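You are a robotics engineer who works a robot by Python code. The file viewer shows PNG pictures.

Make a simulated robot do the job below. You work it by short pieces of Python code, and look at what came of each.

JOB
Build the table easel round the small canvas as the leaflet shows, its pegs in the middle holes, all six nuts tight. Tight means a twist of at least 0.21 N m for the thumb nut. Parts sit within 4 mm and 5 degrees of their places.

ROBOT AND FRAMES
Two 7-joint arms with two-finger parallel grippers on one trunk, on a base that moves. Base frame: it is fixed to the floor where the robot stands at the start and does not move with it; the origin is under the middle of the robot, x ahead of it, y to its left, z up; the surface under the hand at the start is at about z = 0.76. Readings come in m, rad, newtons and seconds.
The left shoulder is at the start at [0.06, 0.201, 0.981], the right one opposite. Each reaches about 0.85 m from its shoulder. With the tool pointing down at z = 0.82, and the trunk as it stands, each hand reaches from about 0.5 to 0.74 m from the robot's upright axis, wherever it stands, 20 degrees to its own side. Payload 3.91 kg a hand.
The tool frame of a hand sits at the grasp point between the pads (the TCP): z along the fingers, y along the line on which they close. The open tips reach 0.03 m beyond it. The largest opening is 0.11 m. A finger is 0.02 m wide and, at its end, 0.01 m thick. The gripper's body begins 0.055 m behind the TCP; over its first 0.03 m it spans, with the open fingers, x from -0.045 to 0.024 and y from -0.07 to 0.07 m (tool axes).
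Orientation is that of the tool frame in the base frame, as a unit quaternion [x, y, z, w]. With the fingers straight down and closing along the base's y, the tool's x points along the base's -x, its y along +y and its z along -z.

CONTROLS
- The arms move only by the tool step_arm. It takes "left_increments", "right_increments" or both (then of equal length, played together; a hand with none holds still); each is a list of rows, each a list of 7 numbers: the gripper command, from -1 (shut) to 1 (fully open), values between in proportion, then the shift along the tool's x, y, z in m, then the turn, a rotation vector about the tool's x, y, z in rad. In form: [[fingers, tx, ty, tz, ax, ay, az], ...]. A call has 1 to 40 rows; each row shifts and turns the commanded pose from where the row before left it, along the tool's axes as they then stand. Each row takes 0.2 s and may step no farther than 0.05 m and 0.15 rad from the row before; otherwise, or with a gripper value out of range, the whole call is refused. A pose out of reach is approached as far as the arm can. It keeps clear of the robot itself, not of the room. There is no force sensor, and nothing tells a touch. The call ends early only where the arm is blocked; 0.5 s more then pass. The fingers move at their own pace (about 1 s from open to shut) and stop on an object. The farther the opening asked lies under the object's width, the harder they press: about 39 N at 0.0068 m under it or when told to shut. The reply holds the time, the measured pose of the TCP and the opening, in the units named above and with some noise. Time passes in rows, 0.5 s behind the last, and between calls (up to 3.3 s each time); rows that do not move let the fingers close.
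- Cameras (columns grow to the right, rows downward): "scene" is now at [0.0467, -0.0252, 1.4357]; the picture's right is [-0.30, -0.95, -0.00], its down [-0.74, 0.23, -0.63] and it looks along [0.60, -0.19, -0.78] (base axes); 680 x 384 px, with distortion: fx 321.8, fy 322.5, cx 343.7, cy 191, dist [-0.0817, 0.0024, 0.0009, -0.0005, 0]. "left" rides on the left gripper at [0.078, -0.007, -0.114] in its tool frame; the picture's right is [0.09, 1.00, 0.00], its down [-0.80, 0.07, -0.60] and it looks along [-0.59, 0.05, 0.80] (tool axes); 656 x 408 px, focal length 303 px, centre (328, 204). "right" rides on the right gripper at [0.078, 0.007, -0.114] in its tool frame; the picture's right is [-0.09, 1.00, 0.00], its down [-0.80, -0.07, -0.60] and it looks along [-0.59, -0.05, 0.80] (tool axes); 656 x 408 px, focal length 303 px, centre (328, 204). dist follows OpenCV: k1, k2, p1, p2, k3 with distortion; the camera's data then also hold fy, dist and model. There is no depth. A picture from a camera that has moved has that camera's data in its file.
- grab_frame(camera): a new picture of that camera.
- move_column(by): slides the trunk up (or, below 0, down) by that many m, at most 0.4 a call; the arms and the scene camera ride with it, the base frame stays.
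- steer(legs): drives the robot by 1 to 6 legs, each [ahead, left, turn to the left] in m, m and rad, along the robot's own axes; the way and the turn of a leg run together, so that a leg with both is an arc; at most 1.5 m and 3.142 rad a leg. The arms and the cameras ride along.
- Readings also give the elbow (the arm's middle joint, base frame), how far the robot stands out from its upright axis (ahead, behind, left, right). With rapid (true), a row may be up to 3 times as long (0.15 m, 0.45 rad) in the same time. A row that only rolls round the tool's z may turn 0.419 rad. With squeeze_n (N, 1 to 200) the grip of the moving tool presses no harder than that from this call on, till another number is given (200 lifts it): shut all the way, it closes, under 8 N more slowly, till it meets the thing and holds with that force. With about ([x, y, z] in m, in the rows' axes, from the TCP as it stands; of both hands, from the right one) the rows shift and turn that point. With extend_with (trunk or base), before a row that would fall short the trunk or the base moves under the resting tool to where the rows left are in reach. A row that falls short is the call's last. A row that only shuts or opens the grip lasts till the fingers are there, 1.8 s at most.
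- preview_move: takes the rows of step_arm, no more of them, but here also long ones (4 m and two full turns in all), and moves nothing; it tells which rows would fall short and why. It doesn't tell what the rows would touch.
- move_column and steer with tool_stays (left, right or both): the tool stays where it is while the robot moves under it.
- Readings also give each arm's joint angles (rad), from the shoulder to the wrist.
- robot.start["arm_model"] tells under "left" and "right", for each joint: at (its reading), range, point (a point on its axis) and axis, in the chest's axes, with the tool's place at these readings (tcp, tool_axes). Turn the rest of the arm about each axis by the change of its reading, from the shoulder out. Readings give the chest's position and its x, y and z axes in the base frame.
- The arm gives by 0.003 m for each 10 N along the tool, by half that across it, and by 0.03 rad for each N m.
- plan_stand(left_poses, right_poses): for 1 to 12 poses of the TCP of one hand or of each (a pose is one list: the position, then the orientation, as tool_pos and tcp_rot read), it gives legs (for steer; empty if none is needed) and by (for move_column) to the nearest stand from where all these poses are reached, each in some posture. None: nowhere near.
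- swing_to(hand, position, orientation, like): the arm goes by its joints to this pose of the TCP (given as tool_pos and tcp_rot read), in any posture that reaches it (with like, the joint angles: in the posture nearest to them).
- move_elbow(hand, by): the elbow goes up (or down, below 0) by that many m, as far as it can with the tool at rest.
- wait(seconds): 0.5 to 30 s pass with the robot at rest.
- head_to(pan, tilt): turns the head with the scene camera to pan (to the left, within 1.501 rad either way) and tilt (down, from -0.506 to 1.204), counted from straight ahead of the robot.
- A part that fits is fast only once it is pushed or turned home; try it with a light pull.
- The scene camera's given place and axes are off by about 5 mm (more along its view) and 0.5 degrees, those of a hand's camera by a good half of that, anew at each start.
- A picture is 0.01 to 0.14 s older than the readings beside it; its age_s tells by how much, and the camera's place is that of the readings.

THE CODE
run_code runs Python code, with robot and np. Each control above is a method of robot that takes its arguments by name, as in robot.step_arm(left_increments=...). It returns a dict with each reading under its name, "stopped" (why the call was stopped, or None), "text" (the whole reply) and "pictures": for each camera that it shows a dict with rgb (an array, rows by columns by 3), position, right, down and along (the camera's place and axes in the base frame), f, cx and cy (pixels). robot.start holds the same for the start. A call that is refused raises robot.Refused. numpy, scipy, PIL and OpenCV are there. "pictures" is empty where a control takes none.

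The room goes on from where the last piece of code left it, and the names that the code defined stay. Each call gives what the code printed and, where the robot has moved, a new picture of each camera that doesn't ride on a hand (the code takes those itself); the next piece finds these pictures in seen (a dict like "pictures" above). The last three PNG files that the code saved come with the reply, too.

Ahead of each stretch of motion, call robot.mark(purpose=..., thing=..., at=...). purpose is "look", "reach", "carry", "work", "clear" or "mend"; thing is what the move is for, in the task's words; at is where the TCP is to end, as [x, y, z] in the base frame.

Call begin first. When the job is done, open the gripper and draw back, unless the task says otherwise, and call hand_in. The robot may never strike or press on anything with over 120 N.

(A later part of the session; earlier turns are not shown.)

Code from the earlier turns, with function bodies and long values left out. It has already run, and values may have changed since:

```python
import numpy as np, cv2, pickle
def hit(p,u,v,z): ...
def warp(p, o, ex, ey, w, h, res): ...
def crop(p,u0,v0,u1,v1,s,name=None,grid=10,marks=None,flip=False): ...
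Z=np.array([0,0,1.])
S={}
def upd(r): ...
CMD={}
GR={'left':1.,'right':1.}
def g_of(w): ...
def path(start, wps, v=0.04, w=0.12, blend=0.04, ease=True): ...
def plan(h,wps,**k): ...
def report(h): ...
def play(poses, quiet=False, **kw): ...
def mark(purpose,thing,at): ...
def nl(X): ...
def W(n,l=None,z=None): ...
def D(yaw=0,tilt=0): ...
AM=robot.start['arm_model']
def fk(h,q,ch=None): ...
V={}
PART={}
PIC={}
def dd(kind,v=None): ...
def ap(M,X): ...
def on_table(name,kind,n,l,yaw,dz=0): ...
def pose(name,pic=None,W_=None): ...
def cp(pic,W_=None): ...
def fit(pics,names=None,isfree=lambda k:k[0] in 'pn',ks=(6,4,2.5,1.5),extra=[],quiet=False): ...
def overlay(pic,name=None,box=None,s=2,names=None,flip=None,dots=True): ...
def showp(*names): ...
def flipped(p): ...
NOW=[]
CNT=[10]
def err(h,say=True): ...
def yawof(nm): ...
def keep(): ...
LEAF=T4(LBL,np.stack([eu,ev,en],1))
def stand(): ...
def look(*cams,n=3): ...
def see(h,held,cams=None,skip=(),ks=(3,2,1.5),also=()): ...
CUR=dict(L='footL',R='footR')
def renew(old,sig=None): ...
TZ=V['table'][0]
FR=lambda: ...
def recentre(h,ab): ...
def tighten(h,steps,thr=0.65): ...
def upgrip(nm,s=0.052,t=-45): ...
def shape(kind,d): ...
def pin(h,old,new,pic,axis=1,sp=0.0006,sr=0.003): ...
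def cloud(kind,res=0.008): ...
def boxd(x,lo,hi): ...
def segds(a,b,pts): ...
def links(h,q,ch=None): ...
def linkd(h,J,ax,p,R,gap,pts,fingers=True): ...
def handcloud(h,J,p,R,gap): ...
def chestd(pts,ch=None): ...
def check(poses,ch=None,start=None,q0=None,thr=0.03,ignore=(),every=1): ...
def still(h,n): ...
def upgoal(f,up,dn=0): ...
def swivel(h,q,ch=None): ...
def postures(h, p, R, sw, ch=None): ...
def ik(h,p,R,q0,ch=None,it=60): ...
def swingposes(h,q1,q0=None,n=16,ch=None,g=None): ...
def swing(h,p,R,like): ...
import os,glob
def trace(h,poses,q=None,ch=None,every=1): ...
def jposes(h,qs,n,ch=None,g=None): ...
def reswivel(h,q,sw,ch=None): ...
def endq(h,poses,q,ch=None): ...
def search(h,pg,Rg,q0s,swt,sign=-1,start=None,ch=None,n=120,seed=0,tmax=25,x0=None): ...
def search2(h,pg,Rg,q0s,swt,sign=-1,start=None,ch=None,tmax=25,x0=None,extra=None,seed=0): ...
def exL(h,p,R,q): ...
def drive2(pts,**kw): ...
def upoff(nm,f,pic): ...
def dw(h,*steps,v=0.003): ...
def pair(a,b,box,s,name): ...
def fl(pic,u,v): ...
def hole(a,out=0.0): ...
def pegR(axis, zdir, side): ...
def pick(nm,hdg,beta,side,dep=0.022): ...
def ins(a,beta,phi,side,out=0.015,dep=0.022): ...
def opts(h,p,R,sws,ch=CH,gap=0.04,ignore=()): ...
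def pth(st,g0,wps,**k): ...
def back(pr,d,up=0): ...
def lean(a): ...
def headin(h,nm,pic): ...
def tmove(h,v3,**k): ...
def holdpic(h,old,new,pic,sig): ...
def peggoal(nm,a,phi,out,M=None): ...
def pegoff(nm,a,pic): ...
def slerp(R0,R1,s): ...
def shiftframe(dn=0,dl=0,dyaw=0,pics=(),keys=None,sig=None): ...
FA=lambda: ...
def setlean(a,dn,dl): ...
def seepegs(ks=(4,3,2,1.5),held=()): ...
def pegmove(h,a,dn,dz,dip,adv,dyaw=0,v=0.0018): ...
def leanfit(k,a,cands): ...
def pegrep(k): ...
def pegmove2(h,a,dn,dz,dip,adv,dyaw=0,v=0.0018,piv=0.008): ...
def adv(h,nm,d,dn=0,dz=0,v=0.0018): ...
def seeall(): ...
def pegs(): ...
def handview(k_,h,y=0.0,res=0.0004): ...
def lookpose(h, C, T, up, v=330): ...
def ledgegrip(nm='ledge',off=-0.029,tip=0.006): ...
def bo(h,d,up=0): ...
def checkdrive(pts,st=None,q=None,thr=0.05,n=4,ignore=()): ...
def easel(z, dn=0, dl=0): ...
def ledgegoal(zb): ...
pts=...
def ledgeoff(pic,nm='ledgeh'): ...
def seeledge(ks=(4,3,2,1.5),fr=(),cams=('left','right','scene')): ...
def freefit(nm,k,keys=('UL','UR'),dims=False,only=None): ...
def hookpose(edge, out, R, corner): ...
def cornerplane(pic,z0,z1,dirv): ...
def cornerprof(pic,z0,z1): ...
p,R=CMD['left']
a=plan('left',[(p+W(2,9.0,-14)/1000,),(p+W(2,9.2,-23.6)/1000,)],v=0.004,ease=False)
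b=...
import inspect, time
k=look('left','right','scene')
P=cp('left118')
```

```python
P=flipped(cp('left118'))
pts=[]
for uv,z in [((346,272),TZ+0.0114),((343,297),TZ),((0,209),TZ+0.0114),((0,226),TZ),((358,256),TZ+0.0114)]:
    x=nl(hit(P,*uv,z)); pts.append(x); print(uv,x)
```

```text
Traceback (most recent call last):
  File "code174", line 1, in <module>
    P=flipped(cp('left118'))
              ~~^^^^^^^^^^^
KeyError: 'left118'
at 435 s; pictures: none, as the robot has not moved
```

```python
import types
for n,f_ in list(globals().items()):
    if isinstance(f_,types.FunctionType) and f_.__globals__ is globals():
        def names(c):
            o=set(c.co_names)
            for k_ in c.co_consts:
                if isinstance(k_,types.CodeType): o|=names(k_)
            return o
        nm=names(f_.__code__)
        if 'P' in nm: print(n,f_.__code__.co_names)
print(PIC['left118'].keys(), P.keys())
import dis
dis.dis(cp)
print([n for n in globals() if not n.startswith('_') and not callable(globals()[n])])
```

```text
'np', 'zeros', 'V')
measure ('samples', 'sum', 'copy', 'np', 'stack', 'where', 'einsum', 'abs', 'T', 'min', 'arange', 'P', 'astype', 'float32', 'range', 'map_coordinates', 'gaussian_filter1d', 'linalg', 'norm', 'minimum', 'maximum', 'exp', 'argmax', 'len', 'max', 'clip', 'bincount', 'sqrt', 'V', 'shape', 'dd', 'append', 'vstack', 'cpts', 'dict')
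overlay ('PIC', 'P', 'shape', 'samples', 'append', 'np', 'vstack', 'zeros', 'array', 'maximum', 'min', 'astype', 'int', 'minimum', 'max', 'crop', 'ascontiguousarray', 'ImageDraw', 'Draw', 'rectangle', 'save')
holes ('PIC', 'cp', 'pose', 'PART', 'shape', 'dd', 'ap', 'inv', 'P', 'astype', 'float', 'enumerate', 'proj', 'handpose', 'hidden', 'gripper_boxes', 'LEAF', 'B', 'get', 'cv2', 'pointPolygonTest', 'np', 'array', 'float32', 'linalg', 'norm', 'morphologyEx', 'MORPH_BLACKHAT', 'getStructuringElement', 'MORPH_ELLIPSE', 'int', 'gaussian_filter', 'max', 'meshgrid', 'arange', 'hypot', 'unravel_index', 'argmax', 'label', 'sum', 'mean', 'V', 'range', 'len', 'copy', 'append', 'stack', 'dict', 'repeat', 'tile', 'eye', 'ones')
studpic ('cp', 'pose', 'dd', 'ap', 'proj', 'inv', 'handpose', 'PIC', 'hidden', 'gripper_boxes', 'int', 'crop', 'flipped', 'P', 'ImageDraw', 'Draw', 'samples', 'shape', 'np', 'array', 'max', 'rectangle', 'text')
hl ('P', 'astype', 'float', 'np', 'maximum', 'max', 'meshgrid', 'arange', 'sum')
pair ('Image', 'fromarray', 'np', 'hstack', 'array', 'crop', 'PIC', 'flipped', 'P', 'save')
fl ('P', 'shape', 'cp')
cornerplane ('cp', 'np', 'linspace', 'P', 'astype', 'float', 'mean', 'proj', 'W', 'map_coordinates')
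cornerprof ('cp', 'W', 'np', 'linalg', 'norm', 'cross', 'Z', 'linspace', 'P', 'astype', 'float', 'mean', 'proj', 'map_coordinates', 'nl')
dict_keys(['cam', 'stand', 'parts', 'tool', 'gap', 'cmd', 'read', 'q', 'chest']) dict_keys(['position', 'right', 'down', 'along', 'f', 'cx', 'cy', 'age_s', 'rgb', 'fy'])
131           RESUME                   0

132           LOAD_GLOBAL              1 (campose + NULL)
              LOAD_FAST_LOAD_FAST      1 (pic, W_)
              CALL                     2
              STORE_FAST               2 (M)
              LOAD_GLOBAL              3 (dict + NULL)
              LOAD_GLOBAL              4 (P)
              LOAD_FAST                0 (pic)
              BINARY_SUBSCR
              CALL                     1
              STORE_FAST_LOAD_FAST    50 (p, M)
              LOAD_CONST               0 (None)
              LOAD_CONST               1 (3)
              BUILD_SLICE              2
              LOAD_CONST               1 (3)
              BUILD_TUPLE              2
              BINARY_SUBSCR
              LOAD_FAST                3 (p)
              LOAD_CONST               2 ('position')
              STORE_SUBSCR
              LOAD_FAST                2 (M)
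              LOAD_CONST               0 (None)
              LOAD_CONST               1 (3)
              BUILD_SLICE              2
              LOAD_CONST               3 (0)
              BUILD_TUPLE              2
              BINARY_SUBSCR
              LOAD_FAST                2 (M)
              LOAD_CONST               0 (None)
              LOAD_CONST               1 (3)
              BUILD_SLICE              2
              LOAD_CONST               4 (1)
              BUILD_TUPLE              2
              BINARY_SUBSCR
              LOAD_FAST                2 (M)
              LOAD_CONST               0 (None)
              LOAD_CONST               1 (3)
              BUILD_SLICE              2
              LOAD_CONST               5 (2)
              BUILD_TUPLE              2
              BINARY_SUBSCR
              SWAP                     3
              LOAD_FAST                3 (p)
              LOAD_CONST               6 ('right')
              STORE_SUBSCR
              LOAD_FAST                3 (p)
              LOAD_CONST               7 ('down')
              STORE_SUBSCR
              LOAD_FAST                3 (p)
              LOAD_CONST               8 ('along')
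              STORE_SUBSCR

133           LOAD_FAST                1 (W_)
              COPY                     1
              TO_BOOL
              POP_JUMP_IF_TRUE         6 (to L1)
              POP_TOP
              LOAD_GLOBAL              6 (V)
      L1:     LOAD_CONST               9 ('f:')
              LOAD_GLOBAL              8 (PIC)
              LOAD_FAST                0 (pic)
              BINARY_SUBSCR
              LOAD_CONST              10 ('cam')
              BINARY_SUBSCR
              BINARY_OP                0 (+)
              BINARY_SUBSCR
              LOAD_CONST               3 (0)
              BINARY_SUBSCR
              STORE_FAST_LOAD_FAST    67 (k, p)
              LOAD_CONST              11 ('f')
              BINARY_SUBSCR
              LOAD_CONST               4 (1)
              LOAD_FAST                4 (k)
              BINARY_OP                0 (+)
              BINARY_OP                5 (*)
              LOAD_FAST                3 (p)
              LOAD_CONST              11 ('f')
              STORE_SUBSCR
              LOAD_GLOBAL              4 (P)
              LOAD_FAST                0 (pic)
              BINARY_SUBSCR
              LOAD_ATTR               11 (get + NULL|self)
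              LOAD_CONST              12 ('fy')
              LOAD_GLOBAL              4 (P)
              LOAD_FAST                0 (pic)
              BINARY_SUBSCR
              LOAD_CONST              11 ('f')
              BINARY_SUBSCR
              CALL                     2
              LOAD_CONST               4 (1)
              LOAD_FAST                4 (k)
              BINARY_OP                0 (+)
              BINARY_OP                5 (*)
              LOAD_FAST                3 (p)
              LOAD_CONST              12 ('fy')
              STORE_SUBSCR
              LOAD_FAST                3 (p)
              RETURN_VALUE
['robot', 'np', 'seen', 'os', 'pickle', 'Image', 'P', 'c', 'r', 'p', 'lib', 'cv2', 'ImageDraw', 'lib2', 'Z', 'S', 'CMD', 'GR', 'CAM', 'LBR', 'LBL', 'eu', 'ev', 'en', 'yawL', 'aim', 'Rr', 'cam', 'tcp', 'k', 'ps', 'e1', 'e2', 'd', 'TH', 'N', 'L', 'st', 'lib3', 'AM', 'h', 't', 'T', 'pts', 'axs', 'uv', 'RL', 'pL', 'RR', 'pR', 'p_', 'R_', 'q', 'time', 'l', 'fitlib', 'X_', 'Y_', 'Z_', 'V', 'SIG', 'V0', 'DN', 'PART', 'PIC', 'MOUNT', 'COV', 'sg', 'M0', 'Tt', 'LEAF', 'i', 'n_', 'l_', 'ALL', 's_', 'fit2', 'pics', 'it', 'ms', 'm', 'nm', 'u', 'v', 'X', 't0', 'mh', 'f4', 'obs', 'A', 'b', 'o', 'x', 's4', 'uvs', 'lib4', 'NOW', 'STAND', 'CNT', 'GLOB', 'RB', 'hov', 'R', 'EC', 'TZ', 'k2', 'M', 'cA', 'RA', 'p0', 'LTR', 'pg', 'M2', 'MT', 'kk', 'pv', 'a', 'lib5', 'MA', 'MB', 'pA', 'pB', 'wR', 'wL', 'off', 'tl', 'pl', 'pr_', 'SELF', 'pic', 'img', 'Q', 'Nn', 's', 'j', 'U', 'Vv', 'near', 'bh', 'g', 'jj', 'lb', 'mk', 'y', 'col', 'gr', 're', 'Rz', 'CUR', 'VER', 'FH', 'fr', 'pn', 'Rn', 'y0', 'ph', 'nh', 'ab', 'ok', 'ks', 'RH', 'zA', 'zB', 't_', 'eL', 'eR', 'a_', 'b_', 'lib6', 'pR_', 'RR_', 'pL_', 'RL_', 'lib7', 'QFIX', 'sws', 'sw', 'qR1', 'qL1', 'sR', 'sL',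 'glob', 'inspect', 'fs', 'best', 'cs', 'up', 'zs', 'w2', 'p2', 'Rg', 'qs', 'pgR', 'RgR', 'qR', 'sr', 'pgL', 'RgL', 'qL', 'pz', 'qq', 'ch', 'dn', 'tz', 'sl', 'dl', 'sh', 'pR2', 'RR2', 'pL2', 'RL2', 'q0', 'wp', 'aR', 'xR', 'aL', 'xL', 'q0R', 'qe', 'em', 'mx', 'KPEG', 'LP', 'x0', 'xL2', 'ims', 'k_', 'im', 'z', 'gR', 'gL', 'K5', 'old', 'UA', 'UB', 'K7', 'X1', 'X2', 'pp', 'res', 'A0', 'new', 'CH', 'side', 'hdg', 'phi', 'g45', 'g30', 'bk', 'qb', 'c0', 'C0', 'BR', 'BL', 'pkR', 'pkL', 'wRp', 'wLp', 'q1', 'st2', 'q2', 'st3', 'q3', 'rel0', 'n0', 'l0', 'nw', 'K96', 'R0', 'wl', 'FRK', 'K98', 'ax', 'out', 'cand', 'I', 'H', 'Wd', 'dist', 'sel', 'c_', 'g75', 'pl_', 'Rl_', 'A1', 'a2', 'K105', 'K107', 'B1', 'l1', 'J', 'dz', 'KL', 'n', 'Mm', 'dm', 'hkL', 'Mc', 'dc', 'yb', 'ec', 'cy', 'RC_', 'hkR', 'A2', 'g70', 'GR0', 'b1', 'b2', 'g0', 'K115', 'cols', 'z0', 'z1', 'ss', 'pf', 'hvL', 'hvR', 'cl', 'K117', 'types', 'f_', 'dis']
at 435 s; pictures: none, as the robot has not moved
```

```python
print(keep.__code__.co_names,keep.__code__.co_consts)
print(os.getcwd(),[(f,os.path.getsize(f)) for f in os.listdir('.') if not f.endswith('.png')])
import gc
c_=[o for o in gc.get_objects() if isinstance(o,dict) and 'left118' in o and o is not PIC]
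print([(len(o),type(o['left118'])) for o in c_])
```

```text
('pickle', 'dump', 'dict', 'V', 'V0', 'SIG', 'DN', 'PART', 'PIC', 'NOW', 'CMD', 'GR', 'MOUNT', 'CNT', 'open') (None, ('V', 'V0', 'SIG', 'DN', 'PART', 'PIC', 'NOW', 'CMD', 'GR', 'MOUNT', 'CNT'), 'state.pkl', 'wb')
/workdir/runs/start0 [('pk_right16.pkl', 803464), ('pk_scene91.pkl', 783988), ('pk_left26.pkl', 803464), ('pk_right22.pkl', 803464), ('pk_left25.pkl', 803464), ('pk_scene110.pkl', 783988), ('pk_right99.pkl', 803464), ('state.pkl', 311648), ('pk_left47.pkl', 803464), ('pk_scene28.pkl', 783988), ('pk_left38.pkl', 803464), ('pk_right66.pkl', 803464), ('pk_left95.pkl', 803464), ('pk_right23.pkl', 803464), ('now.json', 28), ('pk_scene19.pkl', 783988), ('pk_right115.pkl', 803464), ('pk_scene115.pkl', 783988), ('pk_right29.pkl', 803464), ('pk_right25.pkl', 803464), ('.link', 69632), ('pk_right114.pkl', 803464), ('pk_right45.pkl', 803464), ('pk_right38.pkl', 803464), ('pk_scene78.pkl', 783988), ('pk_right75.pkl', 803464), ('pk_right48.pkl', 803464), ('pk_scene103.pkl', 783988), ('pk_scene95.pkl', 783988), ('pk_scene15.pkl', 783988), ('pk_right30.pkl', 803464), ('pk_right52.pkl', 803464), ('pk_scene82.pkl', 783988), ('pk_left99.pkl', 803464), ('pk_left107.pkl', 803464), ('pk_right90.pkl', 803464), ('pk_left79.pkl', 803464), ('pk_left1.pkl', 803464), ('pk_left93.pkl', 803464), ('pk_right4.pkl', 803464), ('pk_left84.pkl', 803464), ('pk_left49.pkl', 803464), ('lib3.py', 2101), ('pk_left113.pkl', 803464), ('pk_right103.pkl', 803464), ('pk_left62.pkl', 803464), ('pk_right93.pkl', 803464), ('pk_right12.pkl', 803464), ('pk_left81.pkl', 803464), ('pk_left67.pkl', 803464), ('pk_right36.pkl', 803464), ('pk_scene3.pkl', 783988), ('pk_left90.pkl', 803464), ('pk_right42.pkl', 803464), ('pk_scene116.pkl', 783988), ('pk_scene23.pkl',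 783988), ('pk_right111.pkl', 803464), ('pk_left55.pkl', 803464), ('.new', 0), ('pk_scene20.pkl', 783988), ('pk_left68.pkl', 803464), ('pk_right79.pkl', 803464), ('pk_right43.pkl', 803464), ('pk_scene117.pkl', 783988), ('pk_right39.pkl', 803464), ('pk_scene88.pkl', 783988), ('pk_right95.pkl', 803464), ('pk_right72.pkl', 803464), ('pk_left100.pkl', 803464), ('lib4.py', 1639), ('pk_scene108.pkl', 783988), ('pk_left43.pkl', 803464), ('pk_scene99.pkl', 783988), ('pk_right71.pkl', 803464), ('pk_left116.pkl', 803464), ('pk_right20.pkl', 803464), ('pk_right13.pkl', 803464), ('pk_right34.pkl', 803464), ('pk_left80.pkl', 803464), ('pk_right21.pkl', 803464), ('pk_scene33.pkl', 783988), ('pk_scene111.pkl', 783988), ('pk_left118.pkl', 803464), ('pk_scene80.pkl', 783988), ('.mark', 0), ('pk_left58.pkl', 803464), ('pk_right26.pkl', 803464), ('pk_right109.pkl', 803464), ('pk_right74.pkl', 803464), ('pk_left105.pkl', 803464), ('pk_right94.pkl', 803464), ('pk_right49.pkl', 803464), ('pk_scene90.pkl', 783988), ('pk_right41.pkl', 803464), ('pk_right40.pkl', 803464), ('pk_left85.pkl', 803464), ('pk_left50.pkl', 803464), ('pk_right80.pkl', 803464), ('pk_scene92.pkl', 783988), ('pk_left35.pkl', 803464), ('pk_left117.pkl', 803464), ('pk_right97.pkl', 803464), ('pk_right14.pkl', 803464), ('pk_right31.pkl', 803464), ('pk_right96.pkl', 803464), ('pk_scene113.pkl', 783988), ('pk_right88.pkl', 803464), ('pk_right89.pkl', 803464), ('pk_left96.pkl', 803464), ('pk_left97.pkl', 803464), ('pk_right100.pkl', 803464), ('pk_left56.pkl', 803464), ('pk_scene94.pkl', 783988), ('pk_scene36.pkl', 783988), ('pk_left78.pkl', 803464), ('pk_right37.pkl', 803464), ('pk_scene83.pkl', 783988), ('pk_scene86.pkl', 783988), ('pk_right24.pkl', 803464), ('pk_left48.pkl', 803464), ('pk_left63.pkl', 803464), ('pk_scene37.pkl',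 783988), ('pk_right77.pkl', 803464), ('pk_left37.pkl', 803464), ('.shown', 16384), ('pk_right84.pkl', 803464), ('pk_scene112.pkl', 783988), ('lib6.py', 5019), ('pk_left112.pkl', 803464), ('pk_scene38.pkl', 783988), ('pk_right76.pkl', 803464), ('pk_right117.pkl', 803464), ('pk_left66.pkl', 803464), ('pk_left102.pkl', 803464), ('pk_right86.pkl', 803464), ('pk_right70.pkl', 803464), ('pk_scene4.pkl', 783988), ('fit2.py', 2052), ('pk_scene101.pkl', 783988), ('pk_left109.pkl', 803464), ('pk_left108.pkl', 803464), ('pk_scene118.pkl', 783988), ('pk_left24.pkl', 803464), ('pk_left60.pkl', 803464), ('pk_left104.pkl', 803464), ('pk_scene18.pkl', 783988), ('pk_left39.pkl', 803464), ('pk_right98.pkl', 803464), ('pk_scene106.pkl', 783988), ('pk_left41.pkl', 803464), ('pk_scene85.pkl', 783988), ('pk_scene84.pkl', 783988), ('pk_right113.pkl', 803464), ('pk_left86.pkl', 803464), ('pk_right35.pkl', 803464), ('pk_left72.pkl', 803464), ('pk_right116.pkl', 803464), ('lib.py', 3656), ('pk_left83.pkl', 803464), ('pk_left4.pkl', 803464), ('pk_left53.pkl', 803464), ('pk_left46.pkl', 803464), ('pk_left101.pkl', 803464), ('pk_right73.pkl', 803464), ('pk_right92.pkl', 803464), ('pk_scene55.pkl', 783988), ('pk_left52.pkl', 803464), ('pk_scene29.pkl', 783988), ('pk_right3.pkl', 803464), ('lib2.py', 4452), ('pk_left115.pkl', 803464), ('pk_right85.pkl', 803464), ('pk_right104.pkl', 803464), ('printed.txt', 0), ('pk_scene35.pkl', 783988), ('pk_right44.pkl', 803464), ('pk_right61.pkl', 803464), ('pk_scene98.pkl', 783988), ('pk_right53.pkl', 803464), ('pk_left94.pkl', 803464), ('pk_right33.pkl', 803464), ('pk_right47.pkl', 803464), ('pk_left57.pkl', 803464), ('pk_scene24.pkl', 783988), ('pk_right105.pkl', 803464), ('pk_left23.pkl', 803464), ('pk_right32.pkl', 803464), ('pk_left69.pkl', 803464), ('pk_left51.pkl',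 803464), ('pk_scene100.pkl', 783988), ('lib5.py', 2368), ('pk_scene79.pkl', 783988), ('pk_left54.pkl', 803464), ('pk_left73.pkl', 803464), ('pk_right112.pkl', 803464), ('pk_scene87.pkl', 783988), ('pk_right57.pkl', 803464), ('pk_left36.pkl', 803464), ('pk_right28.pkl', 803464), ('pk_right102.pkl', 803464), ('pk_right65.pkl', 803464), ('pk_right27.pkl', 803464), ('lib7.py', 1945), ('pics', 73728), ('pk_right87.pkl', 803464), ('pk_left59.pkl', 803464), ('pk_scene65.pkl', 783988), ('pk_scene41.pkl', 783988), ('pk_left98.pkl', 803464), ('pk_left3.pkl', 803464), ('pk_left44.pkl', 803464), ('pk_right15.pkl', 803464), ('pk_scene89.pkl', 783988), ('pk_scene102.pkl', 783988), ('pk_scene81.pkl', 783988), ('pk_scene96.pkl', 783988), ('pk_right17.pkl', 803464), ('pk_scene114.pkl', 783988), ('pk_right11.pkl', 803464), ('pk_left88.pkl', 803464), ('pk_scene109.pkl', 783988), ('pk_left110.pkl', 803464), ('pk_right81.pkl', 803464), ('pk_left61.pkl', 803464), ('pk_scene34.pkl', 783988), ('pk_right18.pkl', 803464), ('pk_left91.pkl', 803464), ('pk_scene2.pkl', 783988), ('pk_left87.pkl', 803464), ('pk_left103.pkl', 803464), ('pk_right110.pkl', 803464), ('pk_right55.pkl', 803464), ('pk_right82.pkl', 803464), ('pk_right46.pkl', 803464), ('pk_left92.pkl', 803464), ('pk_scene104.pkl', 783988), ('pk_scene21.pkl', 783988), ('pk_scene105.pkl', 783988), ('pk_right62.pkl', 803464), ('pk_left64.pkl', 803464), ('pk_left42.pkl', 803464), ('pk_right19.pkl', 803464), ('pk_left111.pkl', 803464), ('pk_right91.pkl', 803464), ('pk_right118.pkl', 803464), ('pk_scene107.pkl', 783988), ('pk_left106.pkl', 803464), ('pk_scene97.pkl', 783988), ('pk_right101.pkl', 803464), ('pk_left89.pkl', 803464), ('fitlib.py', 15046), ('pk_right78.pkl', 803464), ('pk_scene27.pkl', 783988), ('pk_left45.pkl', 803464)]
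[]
at 435 s; pictures: none, as the robot has not moved
```

```python
P={}
for f in os.listdir('.'):
    if f.startswith('pk_') and f.endswith('.pkl'): P[f[3:-4]]=pickle.load(open(f,'rb'))
print(len(P),[k for k in PIC if k not in P])
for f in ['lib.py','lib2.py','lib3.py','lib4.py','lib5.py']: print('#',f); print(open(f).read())
```

```text
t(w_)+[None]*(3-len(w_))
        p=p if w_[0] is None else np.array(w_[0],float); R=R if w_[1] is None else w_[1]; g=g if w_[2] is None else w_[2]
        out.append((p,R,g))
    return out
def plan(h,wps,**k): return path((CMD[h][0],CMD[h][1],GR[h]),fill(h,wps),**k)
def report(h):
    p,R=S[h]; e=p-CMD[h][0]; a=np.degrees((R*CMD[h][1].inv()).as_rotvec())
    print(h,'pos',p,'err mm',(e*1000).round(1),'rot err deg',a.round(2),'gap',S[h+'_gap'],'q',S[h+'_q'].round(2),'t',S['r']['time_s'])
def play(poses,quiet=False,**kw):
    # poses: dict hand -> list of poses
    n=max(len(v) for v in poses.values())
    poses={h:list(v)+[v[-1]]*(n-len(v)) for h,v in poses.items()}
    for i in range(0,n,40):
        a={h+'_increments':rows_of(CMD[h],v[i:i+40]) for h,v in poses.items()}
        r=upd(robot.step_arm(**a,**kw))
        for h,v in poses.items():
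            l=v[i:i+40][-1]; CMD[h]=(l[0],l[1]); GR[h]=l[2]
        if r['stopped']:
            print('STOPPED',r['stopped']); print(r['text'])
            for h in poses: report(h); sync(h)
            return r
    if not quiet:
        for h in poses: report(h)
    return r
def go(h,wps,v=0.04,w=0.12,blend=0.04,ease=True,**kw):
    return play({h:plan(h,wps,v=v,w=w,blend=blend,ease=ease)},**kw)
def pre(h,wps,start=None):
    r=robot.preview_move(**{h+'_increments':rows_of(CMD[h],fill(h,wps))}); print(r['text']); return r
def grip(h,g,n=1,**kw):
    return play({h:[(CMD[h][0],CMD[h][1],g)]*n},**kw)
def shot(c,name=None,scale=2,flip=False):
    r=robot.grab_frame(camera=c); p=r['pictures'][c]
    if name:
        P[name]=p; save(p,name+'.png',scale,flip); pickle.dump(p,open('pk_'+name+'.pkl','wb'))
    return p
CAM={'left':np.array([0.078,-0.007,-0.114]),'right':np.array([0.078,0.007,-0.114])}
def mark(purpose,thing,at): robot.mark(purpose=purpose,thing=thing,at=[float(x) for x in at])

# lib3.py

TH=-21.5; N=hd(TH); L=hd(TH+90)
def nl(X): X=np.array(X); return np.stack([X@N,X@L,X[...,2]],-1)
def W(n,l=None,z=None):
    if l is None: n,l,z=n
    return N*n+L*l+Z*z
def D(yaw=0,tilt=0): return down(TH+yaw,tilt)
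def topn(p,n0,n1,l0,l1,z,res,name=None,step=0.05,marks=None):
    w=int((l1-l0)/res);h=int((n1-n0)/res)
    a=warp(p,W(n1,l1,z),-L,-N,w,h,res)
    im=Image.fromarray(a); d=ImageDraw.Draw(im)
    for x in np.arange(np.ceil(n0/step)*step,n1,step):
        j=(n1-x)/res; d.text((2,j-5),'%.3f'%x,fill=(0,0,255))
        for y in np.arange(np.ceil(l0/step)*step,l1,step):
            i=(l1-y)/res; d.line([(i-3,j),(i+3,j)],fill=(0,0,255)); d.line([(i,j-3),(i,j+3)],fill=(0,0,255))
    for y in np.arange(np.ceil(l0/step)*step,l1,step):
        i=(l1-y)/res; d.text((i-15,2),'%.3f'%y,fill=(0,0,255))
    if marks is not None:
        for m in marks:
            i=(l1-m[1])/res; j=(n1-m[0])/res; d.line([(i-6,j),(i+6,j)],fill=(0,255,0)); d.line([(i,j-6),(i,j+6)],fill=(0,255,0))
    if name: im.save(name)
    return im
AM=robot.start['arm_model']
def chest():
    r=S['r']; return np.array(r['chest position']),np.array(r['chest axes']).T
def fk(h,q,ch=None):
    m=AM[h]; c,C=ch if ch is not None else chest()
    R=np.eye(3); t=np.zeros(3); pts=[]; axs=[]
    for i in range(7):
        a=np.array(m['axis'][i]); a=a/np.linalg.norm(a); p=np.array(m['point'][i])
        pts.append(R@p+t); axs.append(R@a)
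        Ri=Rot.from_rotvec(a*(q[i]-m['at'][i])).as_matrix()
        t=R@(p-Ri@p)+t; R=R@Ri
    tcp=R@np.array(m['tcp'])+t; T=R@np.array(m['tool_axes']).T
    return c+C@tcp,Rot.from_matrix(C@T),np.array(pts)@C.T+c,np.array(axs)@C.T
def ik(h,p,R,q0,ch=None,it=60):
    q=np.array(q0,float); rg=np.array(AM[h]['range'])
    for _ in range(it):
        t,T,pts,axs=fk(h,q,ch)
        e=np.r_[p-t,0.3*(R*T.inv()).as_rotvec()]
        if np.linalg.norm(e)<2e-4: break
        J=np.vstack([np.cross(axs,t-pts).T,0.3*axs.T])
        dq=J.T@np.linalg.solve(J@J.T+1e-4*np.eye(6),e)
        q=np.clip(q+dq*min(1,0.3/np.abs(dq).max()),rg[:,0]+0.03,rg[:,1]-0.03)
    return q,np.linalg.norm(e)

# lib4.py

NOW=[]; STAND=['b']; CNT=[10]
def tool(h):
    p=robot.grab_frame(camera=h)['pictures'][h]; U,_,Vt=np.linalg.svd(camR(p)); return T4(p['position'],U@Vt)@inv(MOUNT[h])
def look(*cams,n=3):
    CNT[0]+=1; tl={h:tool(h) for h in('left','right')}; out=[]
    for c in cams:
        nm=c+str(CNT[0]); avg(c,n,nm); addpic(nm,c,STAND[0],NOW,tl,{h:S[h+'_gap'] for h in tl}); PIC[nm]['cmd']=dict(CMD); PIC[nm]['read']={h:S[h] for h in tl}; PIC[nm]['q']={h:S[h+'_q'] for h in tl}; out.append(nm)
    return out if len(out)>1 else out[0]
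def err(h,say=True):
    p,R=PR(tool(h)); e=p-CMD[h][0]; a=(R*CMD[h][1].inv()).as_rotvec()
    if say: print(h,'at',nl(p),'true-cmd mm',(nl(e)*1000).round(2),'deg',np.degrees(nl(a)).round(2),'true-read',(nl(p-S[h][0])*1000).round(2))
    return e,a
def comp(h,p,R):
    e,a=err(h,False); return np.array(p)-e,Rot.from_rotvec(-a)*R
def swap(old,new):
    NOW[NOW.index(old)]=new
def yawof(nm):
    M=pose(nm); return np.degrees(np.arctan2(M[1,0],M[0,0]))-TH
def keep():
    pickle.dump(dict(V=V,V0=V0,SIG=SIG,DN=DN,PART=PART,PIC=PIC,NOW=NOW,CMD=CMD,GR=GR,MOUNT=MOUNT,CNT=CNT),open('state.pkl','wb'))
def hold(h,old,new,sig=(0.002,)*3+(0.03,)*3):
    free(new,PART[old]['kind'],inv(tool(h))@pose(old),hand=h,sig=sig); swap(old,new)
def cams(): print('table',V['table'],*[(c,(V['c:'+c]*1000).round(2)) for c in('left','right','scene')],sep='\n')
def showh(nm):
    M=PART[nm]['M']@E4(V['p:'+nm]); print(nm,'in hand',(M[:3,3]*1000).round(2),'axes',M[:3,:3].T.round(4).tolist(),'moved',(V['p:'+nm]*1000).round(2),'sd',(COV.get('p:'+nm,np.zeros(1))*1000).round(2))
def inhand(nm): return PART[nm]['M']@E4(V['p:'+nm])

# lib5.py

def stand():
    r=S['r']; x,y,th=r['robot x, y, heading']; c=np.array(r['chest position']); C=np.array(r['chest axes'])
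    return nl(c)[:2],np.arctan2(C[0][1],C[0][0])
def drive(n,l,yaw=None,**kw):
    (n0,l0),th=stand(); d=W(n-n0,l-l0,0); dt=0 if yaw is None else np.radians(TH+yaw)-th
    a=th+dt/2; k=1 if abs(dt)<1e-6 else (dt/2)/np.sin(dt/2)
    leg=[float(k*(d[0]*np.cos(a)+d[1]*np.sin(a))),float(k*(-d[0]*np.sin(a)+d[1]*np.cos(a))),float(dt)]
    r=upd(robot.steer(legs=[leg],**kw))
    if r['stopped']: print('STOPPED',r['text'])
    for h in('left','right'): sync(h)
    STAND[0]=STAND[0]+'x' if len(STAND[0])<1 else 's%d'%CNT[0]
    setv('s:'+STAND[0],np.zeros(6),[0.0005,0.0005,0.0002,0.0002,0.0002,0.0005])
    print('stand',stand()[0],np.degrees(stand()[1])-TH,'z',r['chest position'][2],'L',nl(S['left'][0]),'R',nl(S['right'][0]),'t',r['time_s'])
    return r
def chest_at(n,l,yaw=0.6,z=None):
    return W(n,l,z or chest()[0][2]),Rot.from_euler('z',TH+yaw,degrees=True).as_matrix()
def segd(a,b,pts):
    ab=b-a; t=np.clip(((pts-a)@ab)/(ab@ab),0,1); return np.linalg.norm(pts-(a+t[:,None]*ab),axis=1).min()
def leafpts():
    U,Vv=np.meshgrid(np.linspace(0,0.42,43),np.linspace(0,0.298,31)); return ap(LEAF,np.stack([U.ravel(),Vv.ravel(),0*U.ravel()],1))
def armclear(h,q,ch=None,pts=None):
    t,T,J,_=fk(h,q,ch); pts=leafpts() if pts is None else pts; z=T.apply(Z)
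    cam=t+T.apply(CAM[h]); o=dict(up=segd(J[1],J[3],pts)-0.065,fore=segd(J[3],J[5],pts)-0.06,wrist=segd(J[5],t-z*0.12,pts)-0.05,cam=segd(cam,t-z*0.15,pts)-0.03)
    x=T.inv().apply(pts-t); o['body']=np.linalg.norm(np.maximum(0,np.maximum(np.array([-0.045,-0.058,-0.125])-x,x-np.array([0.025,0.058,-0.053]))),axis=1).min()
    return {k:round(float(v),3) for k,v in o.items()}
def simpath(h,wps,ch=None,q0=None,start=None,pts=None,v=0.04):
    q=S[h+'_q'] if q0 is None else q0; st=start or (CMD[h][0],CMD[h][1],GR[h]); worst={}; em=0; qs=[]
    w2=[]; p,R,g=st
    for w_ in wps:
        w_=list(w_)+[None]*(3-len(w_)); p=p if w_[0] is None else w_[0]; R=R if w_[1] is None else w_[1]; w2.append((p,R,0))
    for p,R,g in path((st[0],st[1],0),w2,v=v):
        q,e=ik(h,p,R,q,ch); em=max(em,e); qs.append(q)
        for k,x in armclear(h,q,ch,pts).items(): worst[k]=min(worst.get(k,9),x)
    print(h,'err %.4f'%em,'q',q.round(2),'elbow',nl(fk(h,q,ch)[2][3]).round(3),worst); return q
at 435 s; pictures: none, as the robot has not moved
```

```python
c_=flipped(cp('left118'))
pts=[]
for uv,z in [((346,272),TZ+0.0114),((343,297),TZ),((0,209),TZ+0.0114),((0,226),TZ),((358,256),TZ+0.0114)]:
    x=nl(hit(c_,*uv,z)); pts.append(x); print(uv,x)
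```

```text
(346, 272) [0.8209 0.3661 0.7695]
(343, 297) [0.8205 0.366  0.7581]
(0, 209) [0.5932 0.4149 0.7695]
(0, 226) [0.5923 0.4147 0.7581]
(358, 256) [0.8261 0.3893 0.7695]
at 435 s; pictures: none, as the robot has not moved
```

```python
a=np.array([0.8207,0.366]); b=np.array([0.5928,0.4148]); u=(a-b)/np.linalg.norm(a-b); v_=np.array([-u[1],u[0]])
c=a+u*0.002-u*0.1208+v_*0.012; y=np.degrees(np.arctan2(u[1],u[0])); print(c,y)
on_table('mast','mast',c[0],c[1],y)
fit(['left118'],names=['mast'],isfree=lambda q:q=='p:mast',ks=(4,2.5,1.5)); showp('mast')
overlay('left118','a0.png',s=2)
print(nl(ap(pose('mast'),[[x,y_,0] for x in(-0.1208,0.1208) for y_ in(-0.012,0.012)])))
for h in CMD: report(h); print(nl(S['r'][h+'_elbow']),swivel(h,S[h+'_q']))
print(np.array(AM['left']['range']).T, np.array(AM['right']['range']).T)
```

```text
[0.707  0.4026] -12.086172153565249
left118 252 med|r| 0.46; 
mast [0.7062 0.4043 0.7579] ypr [-12.13   0.     0.  ] sd [0.1 0.3 3.8]
[[0.5856 0.418  0.7579]
 [0.5906 0.4414 0.7579]
 [0.8218 0.3672 0.7579]
 [0.8268 0.3907 0.7579]]
left pos [0.8938 0.057  0.7937] err mm [ 1.7 -0.6  1.2] rot err deg [-0.02 -0.07 -0.04] gap 0.0 q [-0.22  1.4  -0.52  1.3  -0.89  0.84  2.41] t 435.3
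[0.656  0.2049 1.2094] -10.053296406755159
right pos [ 0.842  -0.4238  0.7943] err mm [-0.1 -2.3 -1.9] rot err deg [ 0.19  0.02 -0.15] gap 0.1097 q [ 0.2   1.37  0.42  1.1  -1.33  0.69  0.85] t 435.3
[ 0.663  -0.2339  1.1736] -45.31127591712459
[[-2.2515 -1.4661 -2.5656  0.0349 -2.8623 -2.0071 -3.002 ]
 [ 2.2515  2.0595  2.5656  2.6529  2.8623  2.0071  3.002 ]] [[-2.2515 -1.4661 -2.5656  0.0349 -2.8623 -2.0071 -3.002 ]
 [ 2.2515  2.0595  2.5656  2.6529  2.8623  2.0071  3.002 ]]
at 435 s; pictures: a0.png
```

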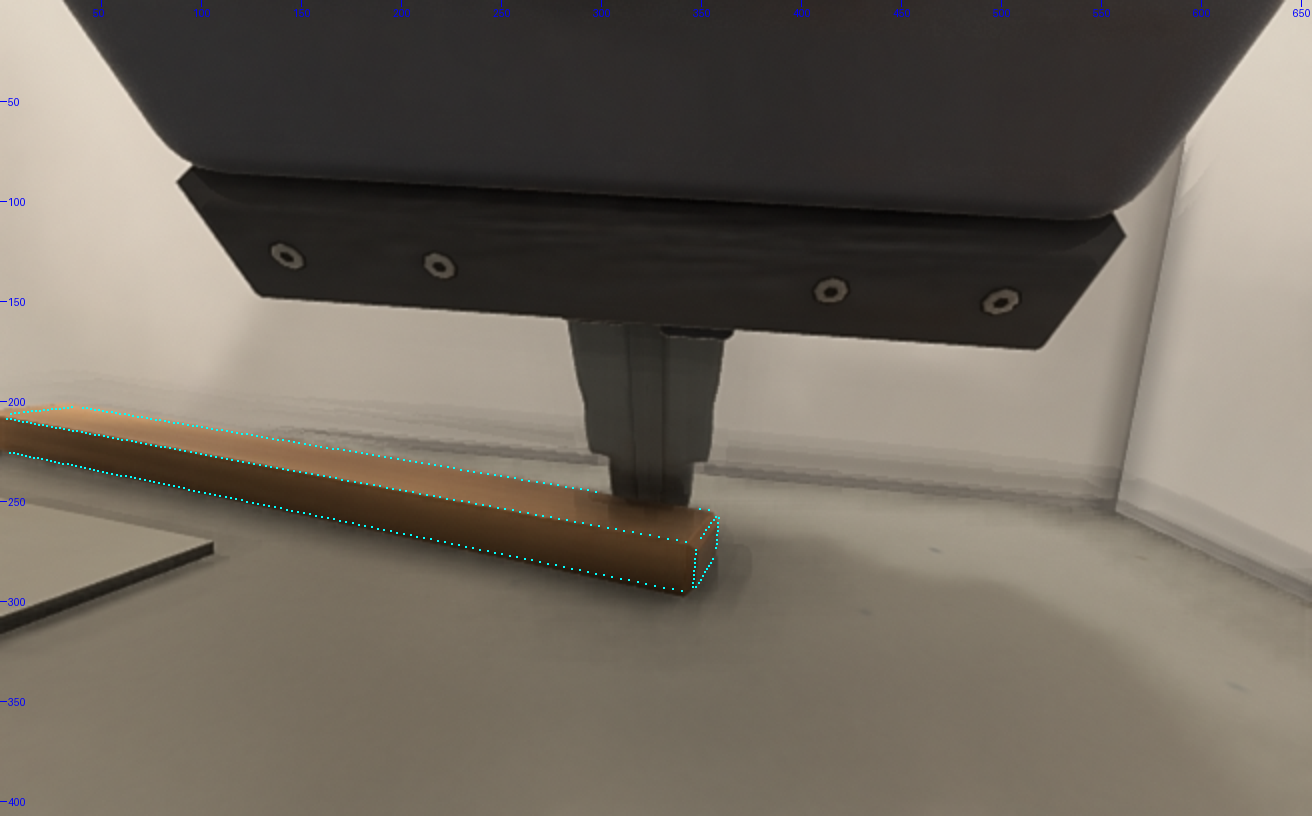

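```python
def mastgrip(tilt,x=0.081,clr=0.002):
    R=D(yawof('mast'),tilt); tip=ap(pose('mast'),[x,0,clr+0.011*np.sin(np.radians(abs(tilt)))]); return tip-R.apply(Z)*0.03,R
p0,R0=CMD['left']
for tilt in(-10,-15,-20):
    pg,Rg=mastgrip(tilt); hov=pg+Z*0.035
    a=plan('left',[(p0+W(0,0.002,0.02),),(p0+W(0,-0.002,0.045),slerp(R0,Rg,0.15)),((p0+pg)/2+W(0,-0.01,0.055),slerp(R0,Rg,0.65),g_of(0.03)),(hov,Rg,g_of(0.05))],v=0.02,w=0.14,blend=0.03)
    b=pth(a[-1],g_of(0.05),[(pg,)],v=0.01)
    print(tilt,nl(pg)); check({'left':a+b},thr=0.04)
```

```text
-10 [0.7905 0.3862 0.7914]
rows 25 ik err 0.0001 {'left': ([0.46, 1.16, 0.25, 1.25, -0.82, 0.97, 0.01], [0.61, 0.43, 1.21])}
   l-leftwall -11@16; l.finger-mast 1@0; l-table 2@24; l.cam-leaflet 36@13
-15 [0.793  0.3857 0.7918]
rows 25 ik err 0.0001 {'left': ([0.42, 1.2, 0.24, 1.15, -0.79, 1.1, -0.02], [0.62, 0.42, 1.2])}
   l-leftwall -0@16; l.finger-mast 1@0; l-table 2@24
-20 [0.7954 0.3852 0.7919]
rows 26 ik err 0.0002 {'left': ([0.39, 1.26, 0.22, 1.04, -0.76, 1.22, -0.05], [0.63, 0.41, 1.19])}
   l.finger-mast 1@0; l-table 2@25; l-leftwall 11@17
at 435 s; pictures: none, as the robot has not moved
```

```python
for sw in(-20,-30):
  q0=reswivel('left',S['left_q'],sw); print('sw',sw,q0.round(2),nl(fk('left',q0)[2][3]))
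  for tilt in(-15,-20):
    pg,Rg=mastgrip(tilt); hov=pg+Z*0.035
    a=plan('left',[(p0+W(0,0.002,0.02),),(p0+W(0,-0.002,0.045),slerp(R0,Rg,0.15)),((p0+pg)/2+W(0,-0.01,0.055),slerp(R0,Rg,0.65),g_of(0.03)),(hov,Rg,g_of(0.05))],v=0.02,w=0.14,blend=0.03)
    b=pth(a[-1],g_of(0.05),[(pg,)],v=0.01)
    c=pth(b[-1],g_of(0.024),[(pg+Z*0.3,),(W(0.78,0.25,1.13),)],v=0.04)
    print(tilt,nl(pg)); check({'left':a+b+c},thr=0.05,q0={'left':q0})
print(nl(fk('left',S['left_q'])[2][3]))
```

```text
sw -20 [-0.3   1.46 -0.67  1.3  -0.68  0.76  2.3 ] [0.6537 0.1735 1.2007]
-15 [0.793  0.3857 0.7918]
rows 38 ik err 0.0001 {'left': ([0.01, 0.68, 0.32, 1.2, -0.51, 1.67, 0.14], [0.54, 0.35, 1.38])}
   l.finger-mast 1@0; l-table 2@24; l-leftwall 11@26; l.cam-leaflet 43@27
-20 [0.7954 0.3852 0.7919]
rows 39 ik err 0.0002 {'left': ([-0.02, 0.73, 0.28, 1.12, -0.49, 1.77, 0.12], [0.56, 0.34, 1.37])}
   l.finger-mast 1@0; l-table 2@25; l-leftwall 21@28
sw -30 [-0.38  1.53 -0.82  1.3  -0.44  0.7   2.16] [0.6474 0.1426 1.1873]
-15 [0.793  0.3857 0.7918]
rows 38 ik err 0.0001 {'left': ([-0.05, 0.67, 0.21, 1.2, -0.45, 1.65, 0.1], [0.54, 0.33, 1.38])}
   l.finger-mast 1@0; l-table 2@24; l-leftwall 24@26; l.cam-leaflet 43@27
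-20 [0.7954 0.3852 0.7919]
rows 39 ik err 0.0002 {'left': ([-0.08, 0.72, 0.16, 1.12, -0.43, 1.75, 0.08], [0.55, 0.32, 1.37])}
   l.finger-mast 1@0; l-table 2@25; l-leftwall 27@18
[0.6579 0.2063 1.2089]
at 435 s; pictures: none, as the robot has not moved
```

```python
pg,Rg=mastgrip(-17); hov=pg+Z*0.03
mark('reach','mast',pg)
r=upd(robot.move_elbow(hand='left',by=-0.022)); print(r['stopped'],swivel('left',S['left_q']),nl(r['left_elbow']))
if swivel('left',S['left_q'])<-20:
    a=plan('left',[(p0+W(0,0.002,0.02),),(p0+W(0,-0.002,0.045),slerp(R0,Rg,0.15)),((p0+pg)/2+W(0,-0.01,0.05),slerp(R0,Rg,0.65),g_of(0.03)),(hov,Rg,g_of(0.05))],v=0.02,w=0.14,blend=0.03)
    play({'left':a}); print(swivel('left',S['left_q']),nl(S['r']['left_elbow']))
    nw=renew('mast'); k=see('left',None,also=[nw],skip=('clamp',)); showp(nw); overlay(k[0],'a0.png')
```

```text
None -28.80420560796345 [0.6434 0.1429 1.1896]
left pos [0.8803 0.0683 0.8218] err mm [ 0.3  0.6 -0. ] rot err deg [-0.1  -0.03  0.03] gap 0.0527 q [ 0.3   1.14  0.05  1.15 -0.58  1.12 -0.12] t 440.3
22.54938274305918 [0.6202 0.3898 1.2275]
left119 56 med|r| 0.51; scene119 211 med|r| 0.18; 
left119 | -cam [ 0.21 -0.18 -0.23] [0.   0.01 0.  ] | -read [0.28 1.75 0.56] [0.07 0.07 0.09] | -cmd [0.34 2.45 0.52] [-0.01  0.    0.11] sd [0.69 0.68 0.69]
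mast_80 [0.7056 0.4032 0.7579] ypr [-11.56   0.     0.  ] sd [ 0.8  0.9 10.3]
at 440 s; pictures: scene, a0.png
```

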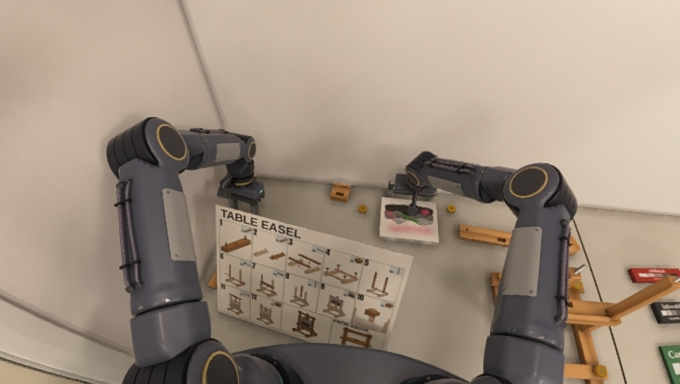

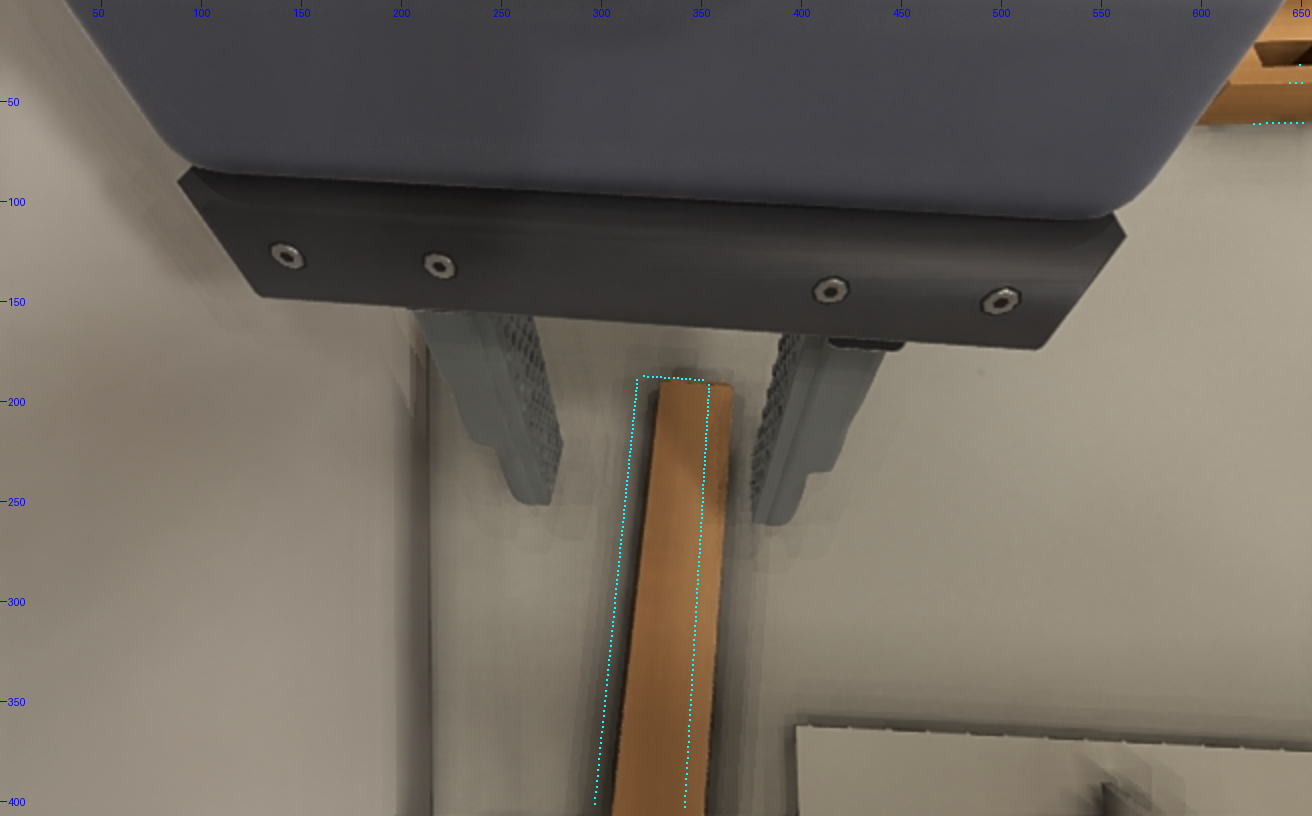

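```python
c_=flipped(cp('left119')); MS=[x for x in NOW if x.startswith('mast')][0]
pts=[nl(hit(c_,*uv,TZ+0.0114)) for uv in[(329.5,190),(366,192),(305,407),(351.5,407)]]; print(np.array(pts))
a=(pts[0]+pts[1])[:2]/2; b=(pts[2]+pts[3])[:2]/2; u=(a-b)/np.linalg.norm(a-b); c=a-u*0.1208
on_table(MS,'mast',c[0],c[1],np.degrees(np.arctan2(u[1],u[0]))); V['n:left119'][:]=0
fit(['left119','scene119'],names=[MS],isfree=lambda q:q=='p:'+MS,ks=(3,2,1.5)); showp(MS)
print(nl(ap(pose(MS),[[x,y_,0] for x in(-0.1208,0.1208) for y_ in(-0.012,0.012)])))
print(nl(hit(c_,398,363,TZ+0.004)), nl(ap(LEAF,[[0,0,0],[0,0.311,0],[0.432,0,0],[0.432,0.311,0]])))
overlay('left119','a0.png'); overlay('scene119','a1.png',box=(170,150,330,320),s=6)
```

```text
[[0.8237 0.3838 0.7695]
 [0.8191 0.3599 0.7695]
 [0.7019 0.4117 0.7695]
 [0.6992 0.3871 0.7695]]
left119 151 med|r| 0.20; 
mast_80 [0.7031 0.3986 0.7579] ypr [-12.9   0.    0. ] sd [0.2 0.2 2.8]
[[0.5827 0.4139 0.7579]
 [0.5881 0.4373 0.7579]
 [0.8182 0.36   0.7579]
 [0.8236 0.3834 0.7579]]
[0.7157 0.3576 0.7621] [[ 0.5259  0.3874  0.7627]
 [ 0.6824  0.3623  1.0303]
 [ 0.4574 -0.0391  0.7627]
 [ 0.6139 -0.0642  1.0303]]
at 440 s; pictures: a0.png, a1.png
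```

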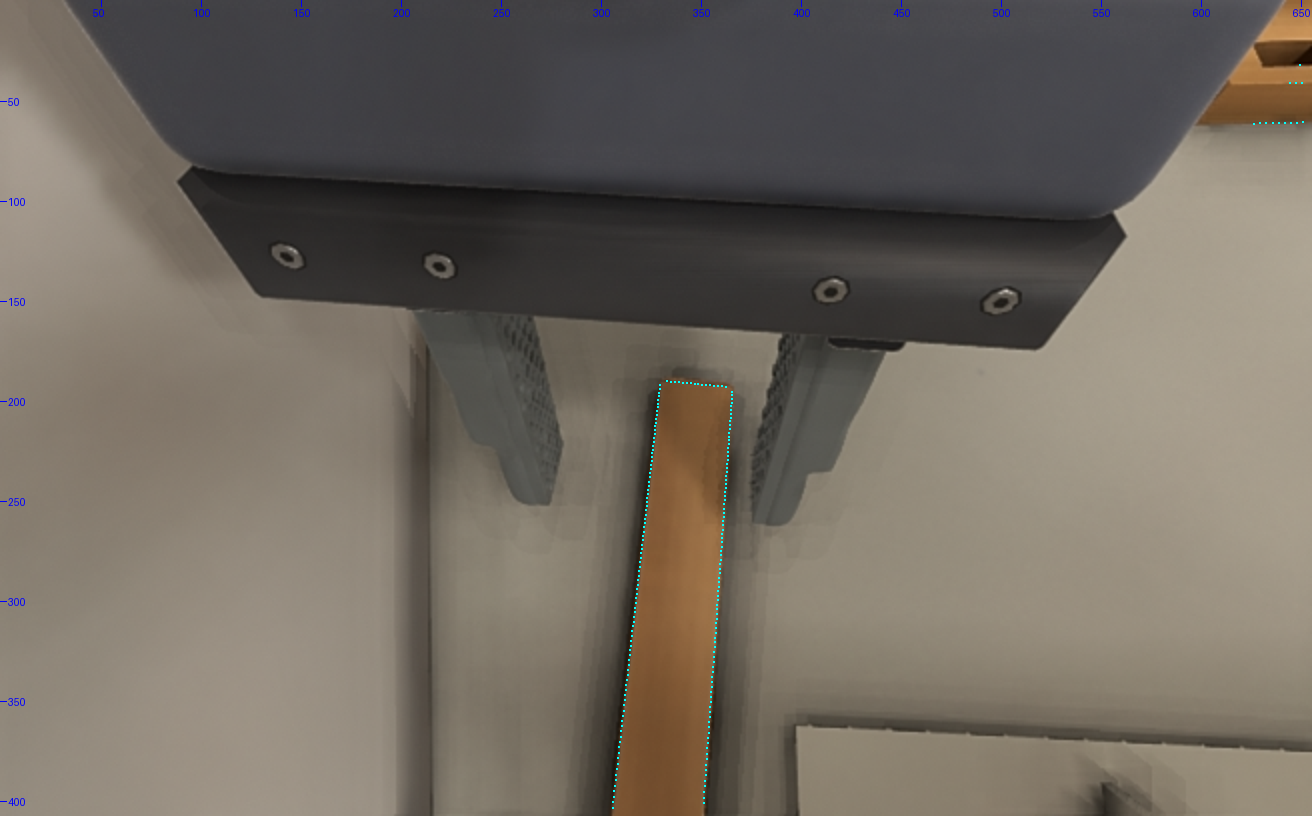

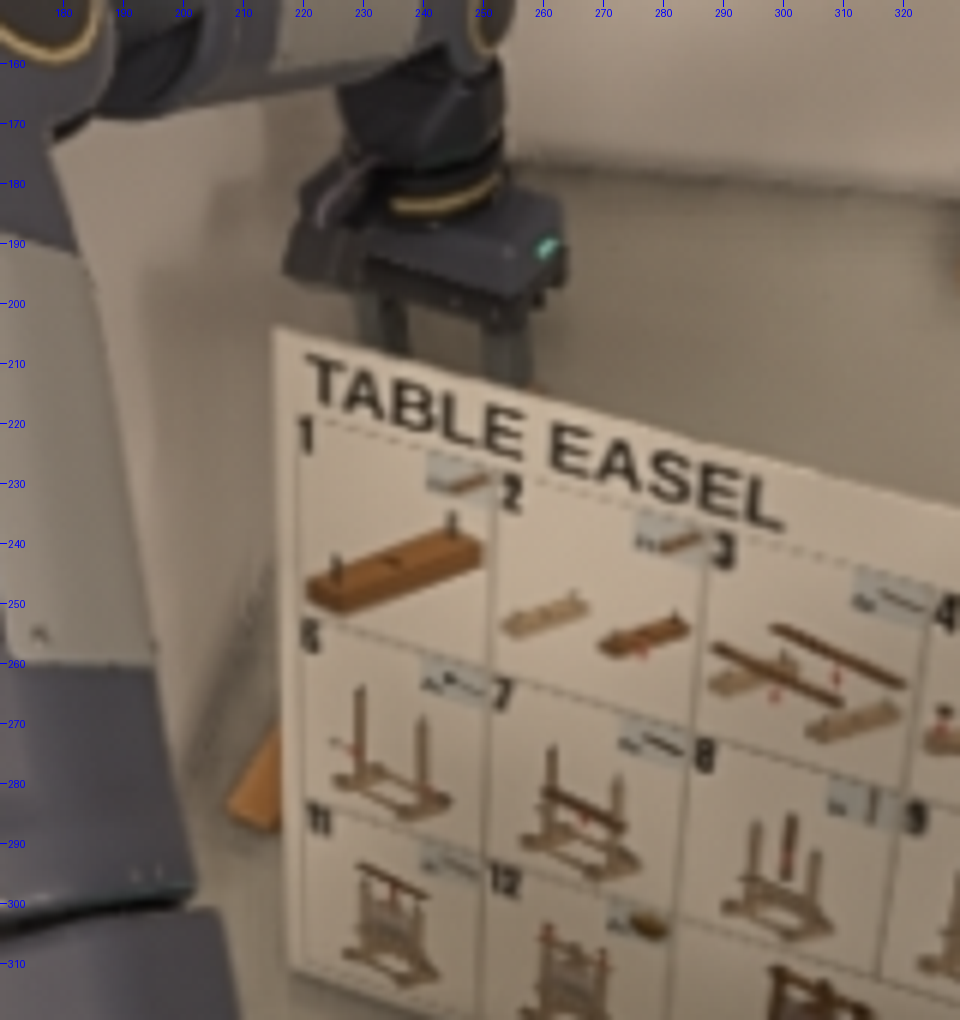

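```python
def mastgrip(tilt,x=0.081,clr=0.002):
    R=D(yawof(MS),tilt); tip=ap(pose(MS),[x,0,clr+0.011*np.sin(np.radians(abs(tilt)))]); return tip-R.apply(Z)*0.03,R
pg,Rg=mastgrip(-17,clr=0.0022); e,_=err('left'); pc=pg-e*0.7
a=plan('left',[(pc+Z*0.015,Rg),(pc,)],v=0.012,blend=0.012); check({'left':a},thr=0.04)
play({'left':a}); err('left'); print(nl(pg))
k=look('left'); overlay(k,'a0.png')
```

```text
left at [0.7941 0.3881 0.8226] true-cmd mm [0.13 2.64 0.74] deg [-0.01 -0.01  0.11] true-read [0.07 1.94 0.78]
rows 4 ik err 0.0001 {'left': ([0.3, 1.2, 0.05, 1.14, -0.6, 1.07, -0.11], [0.63, 0.38, 1.21])}
   l-table 1@3; l.finger-mast_80 11@3; l-leftwall 29@0
left pos [0.8736 0.0608 0.7919] err mm [-0.  -0.   0.4] rot err deg [-0.08 -0.14  0.31] gap 0.0497 q [ 0.3   1.19  0.04  1.14 -0.59  1.06 -0.1 ] t 441.7
left at [0.7896 0.377  0.792 ] true-cmd mm [-0.94  0.22  0.43] deg [-0.14 -0.36  0.22] true-read [-0.92  0.23  0.05]
[0.7906 0.3786 0.792 ]
at 442 s; pictures: scene, a0.png
```

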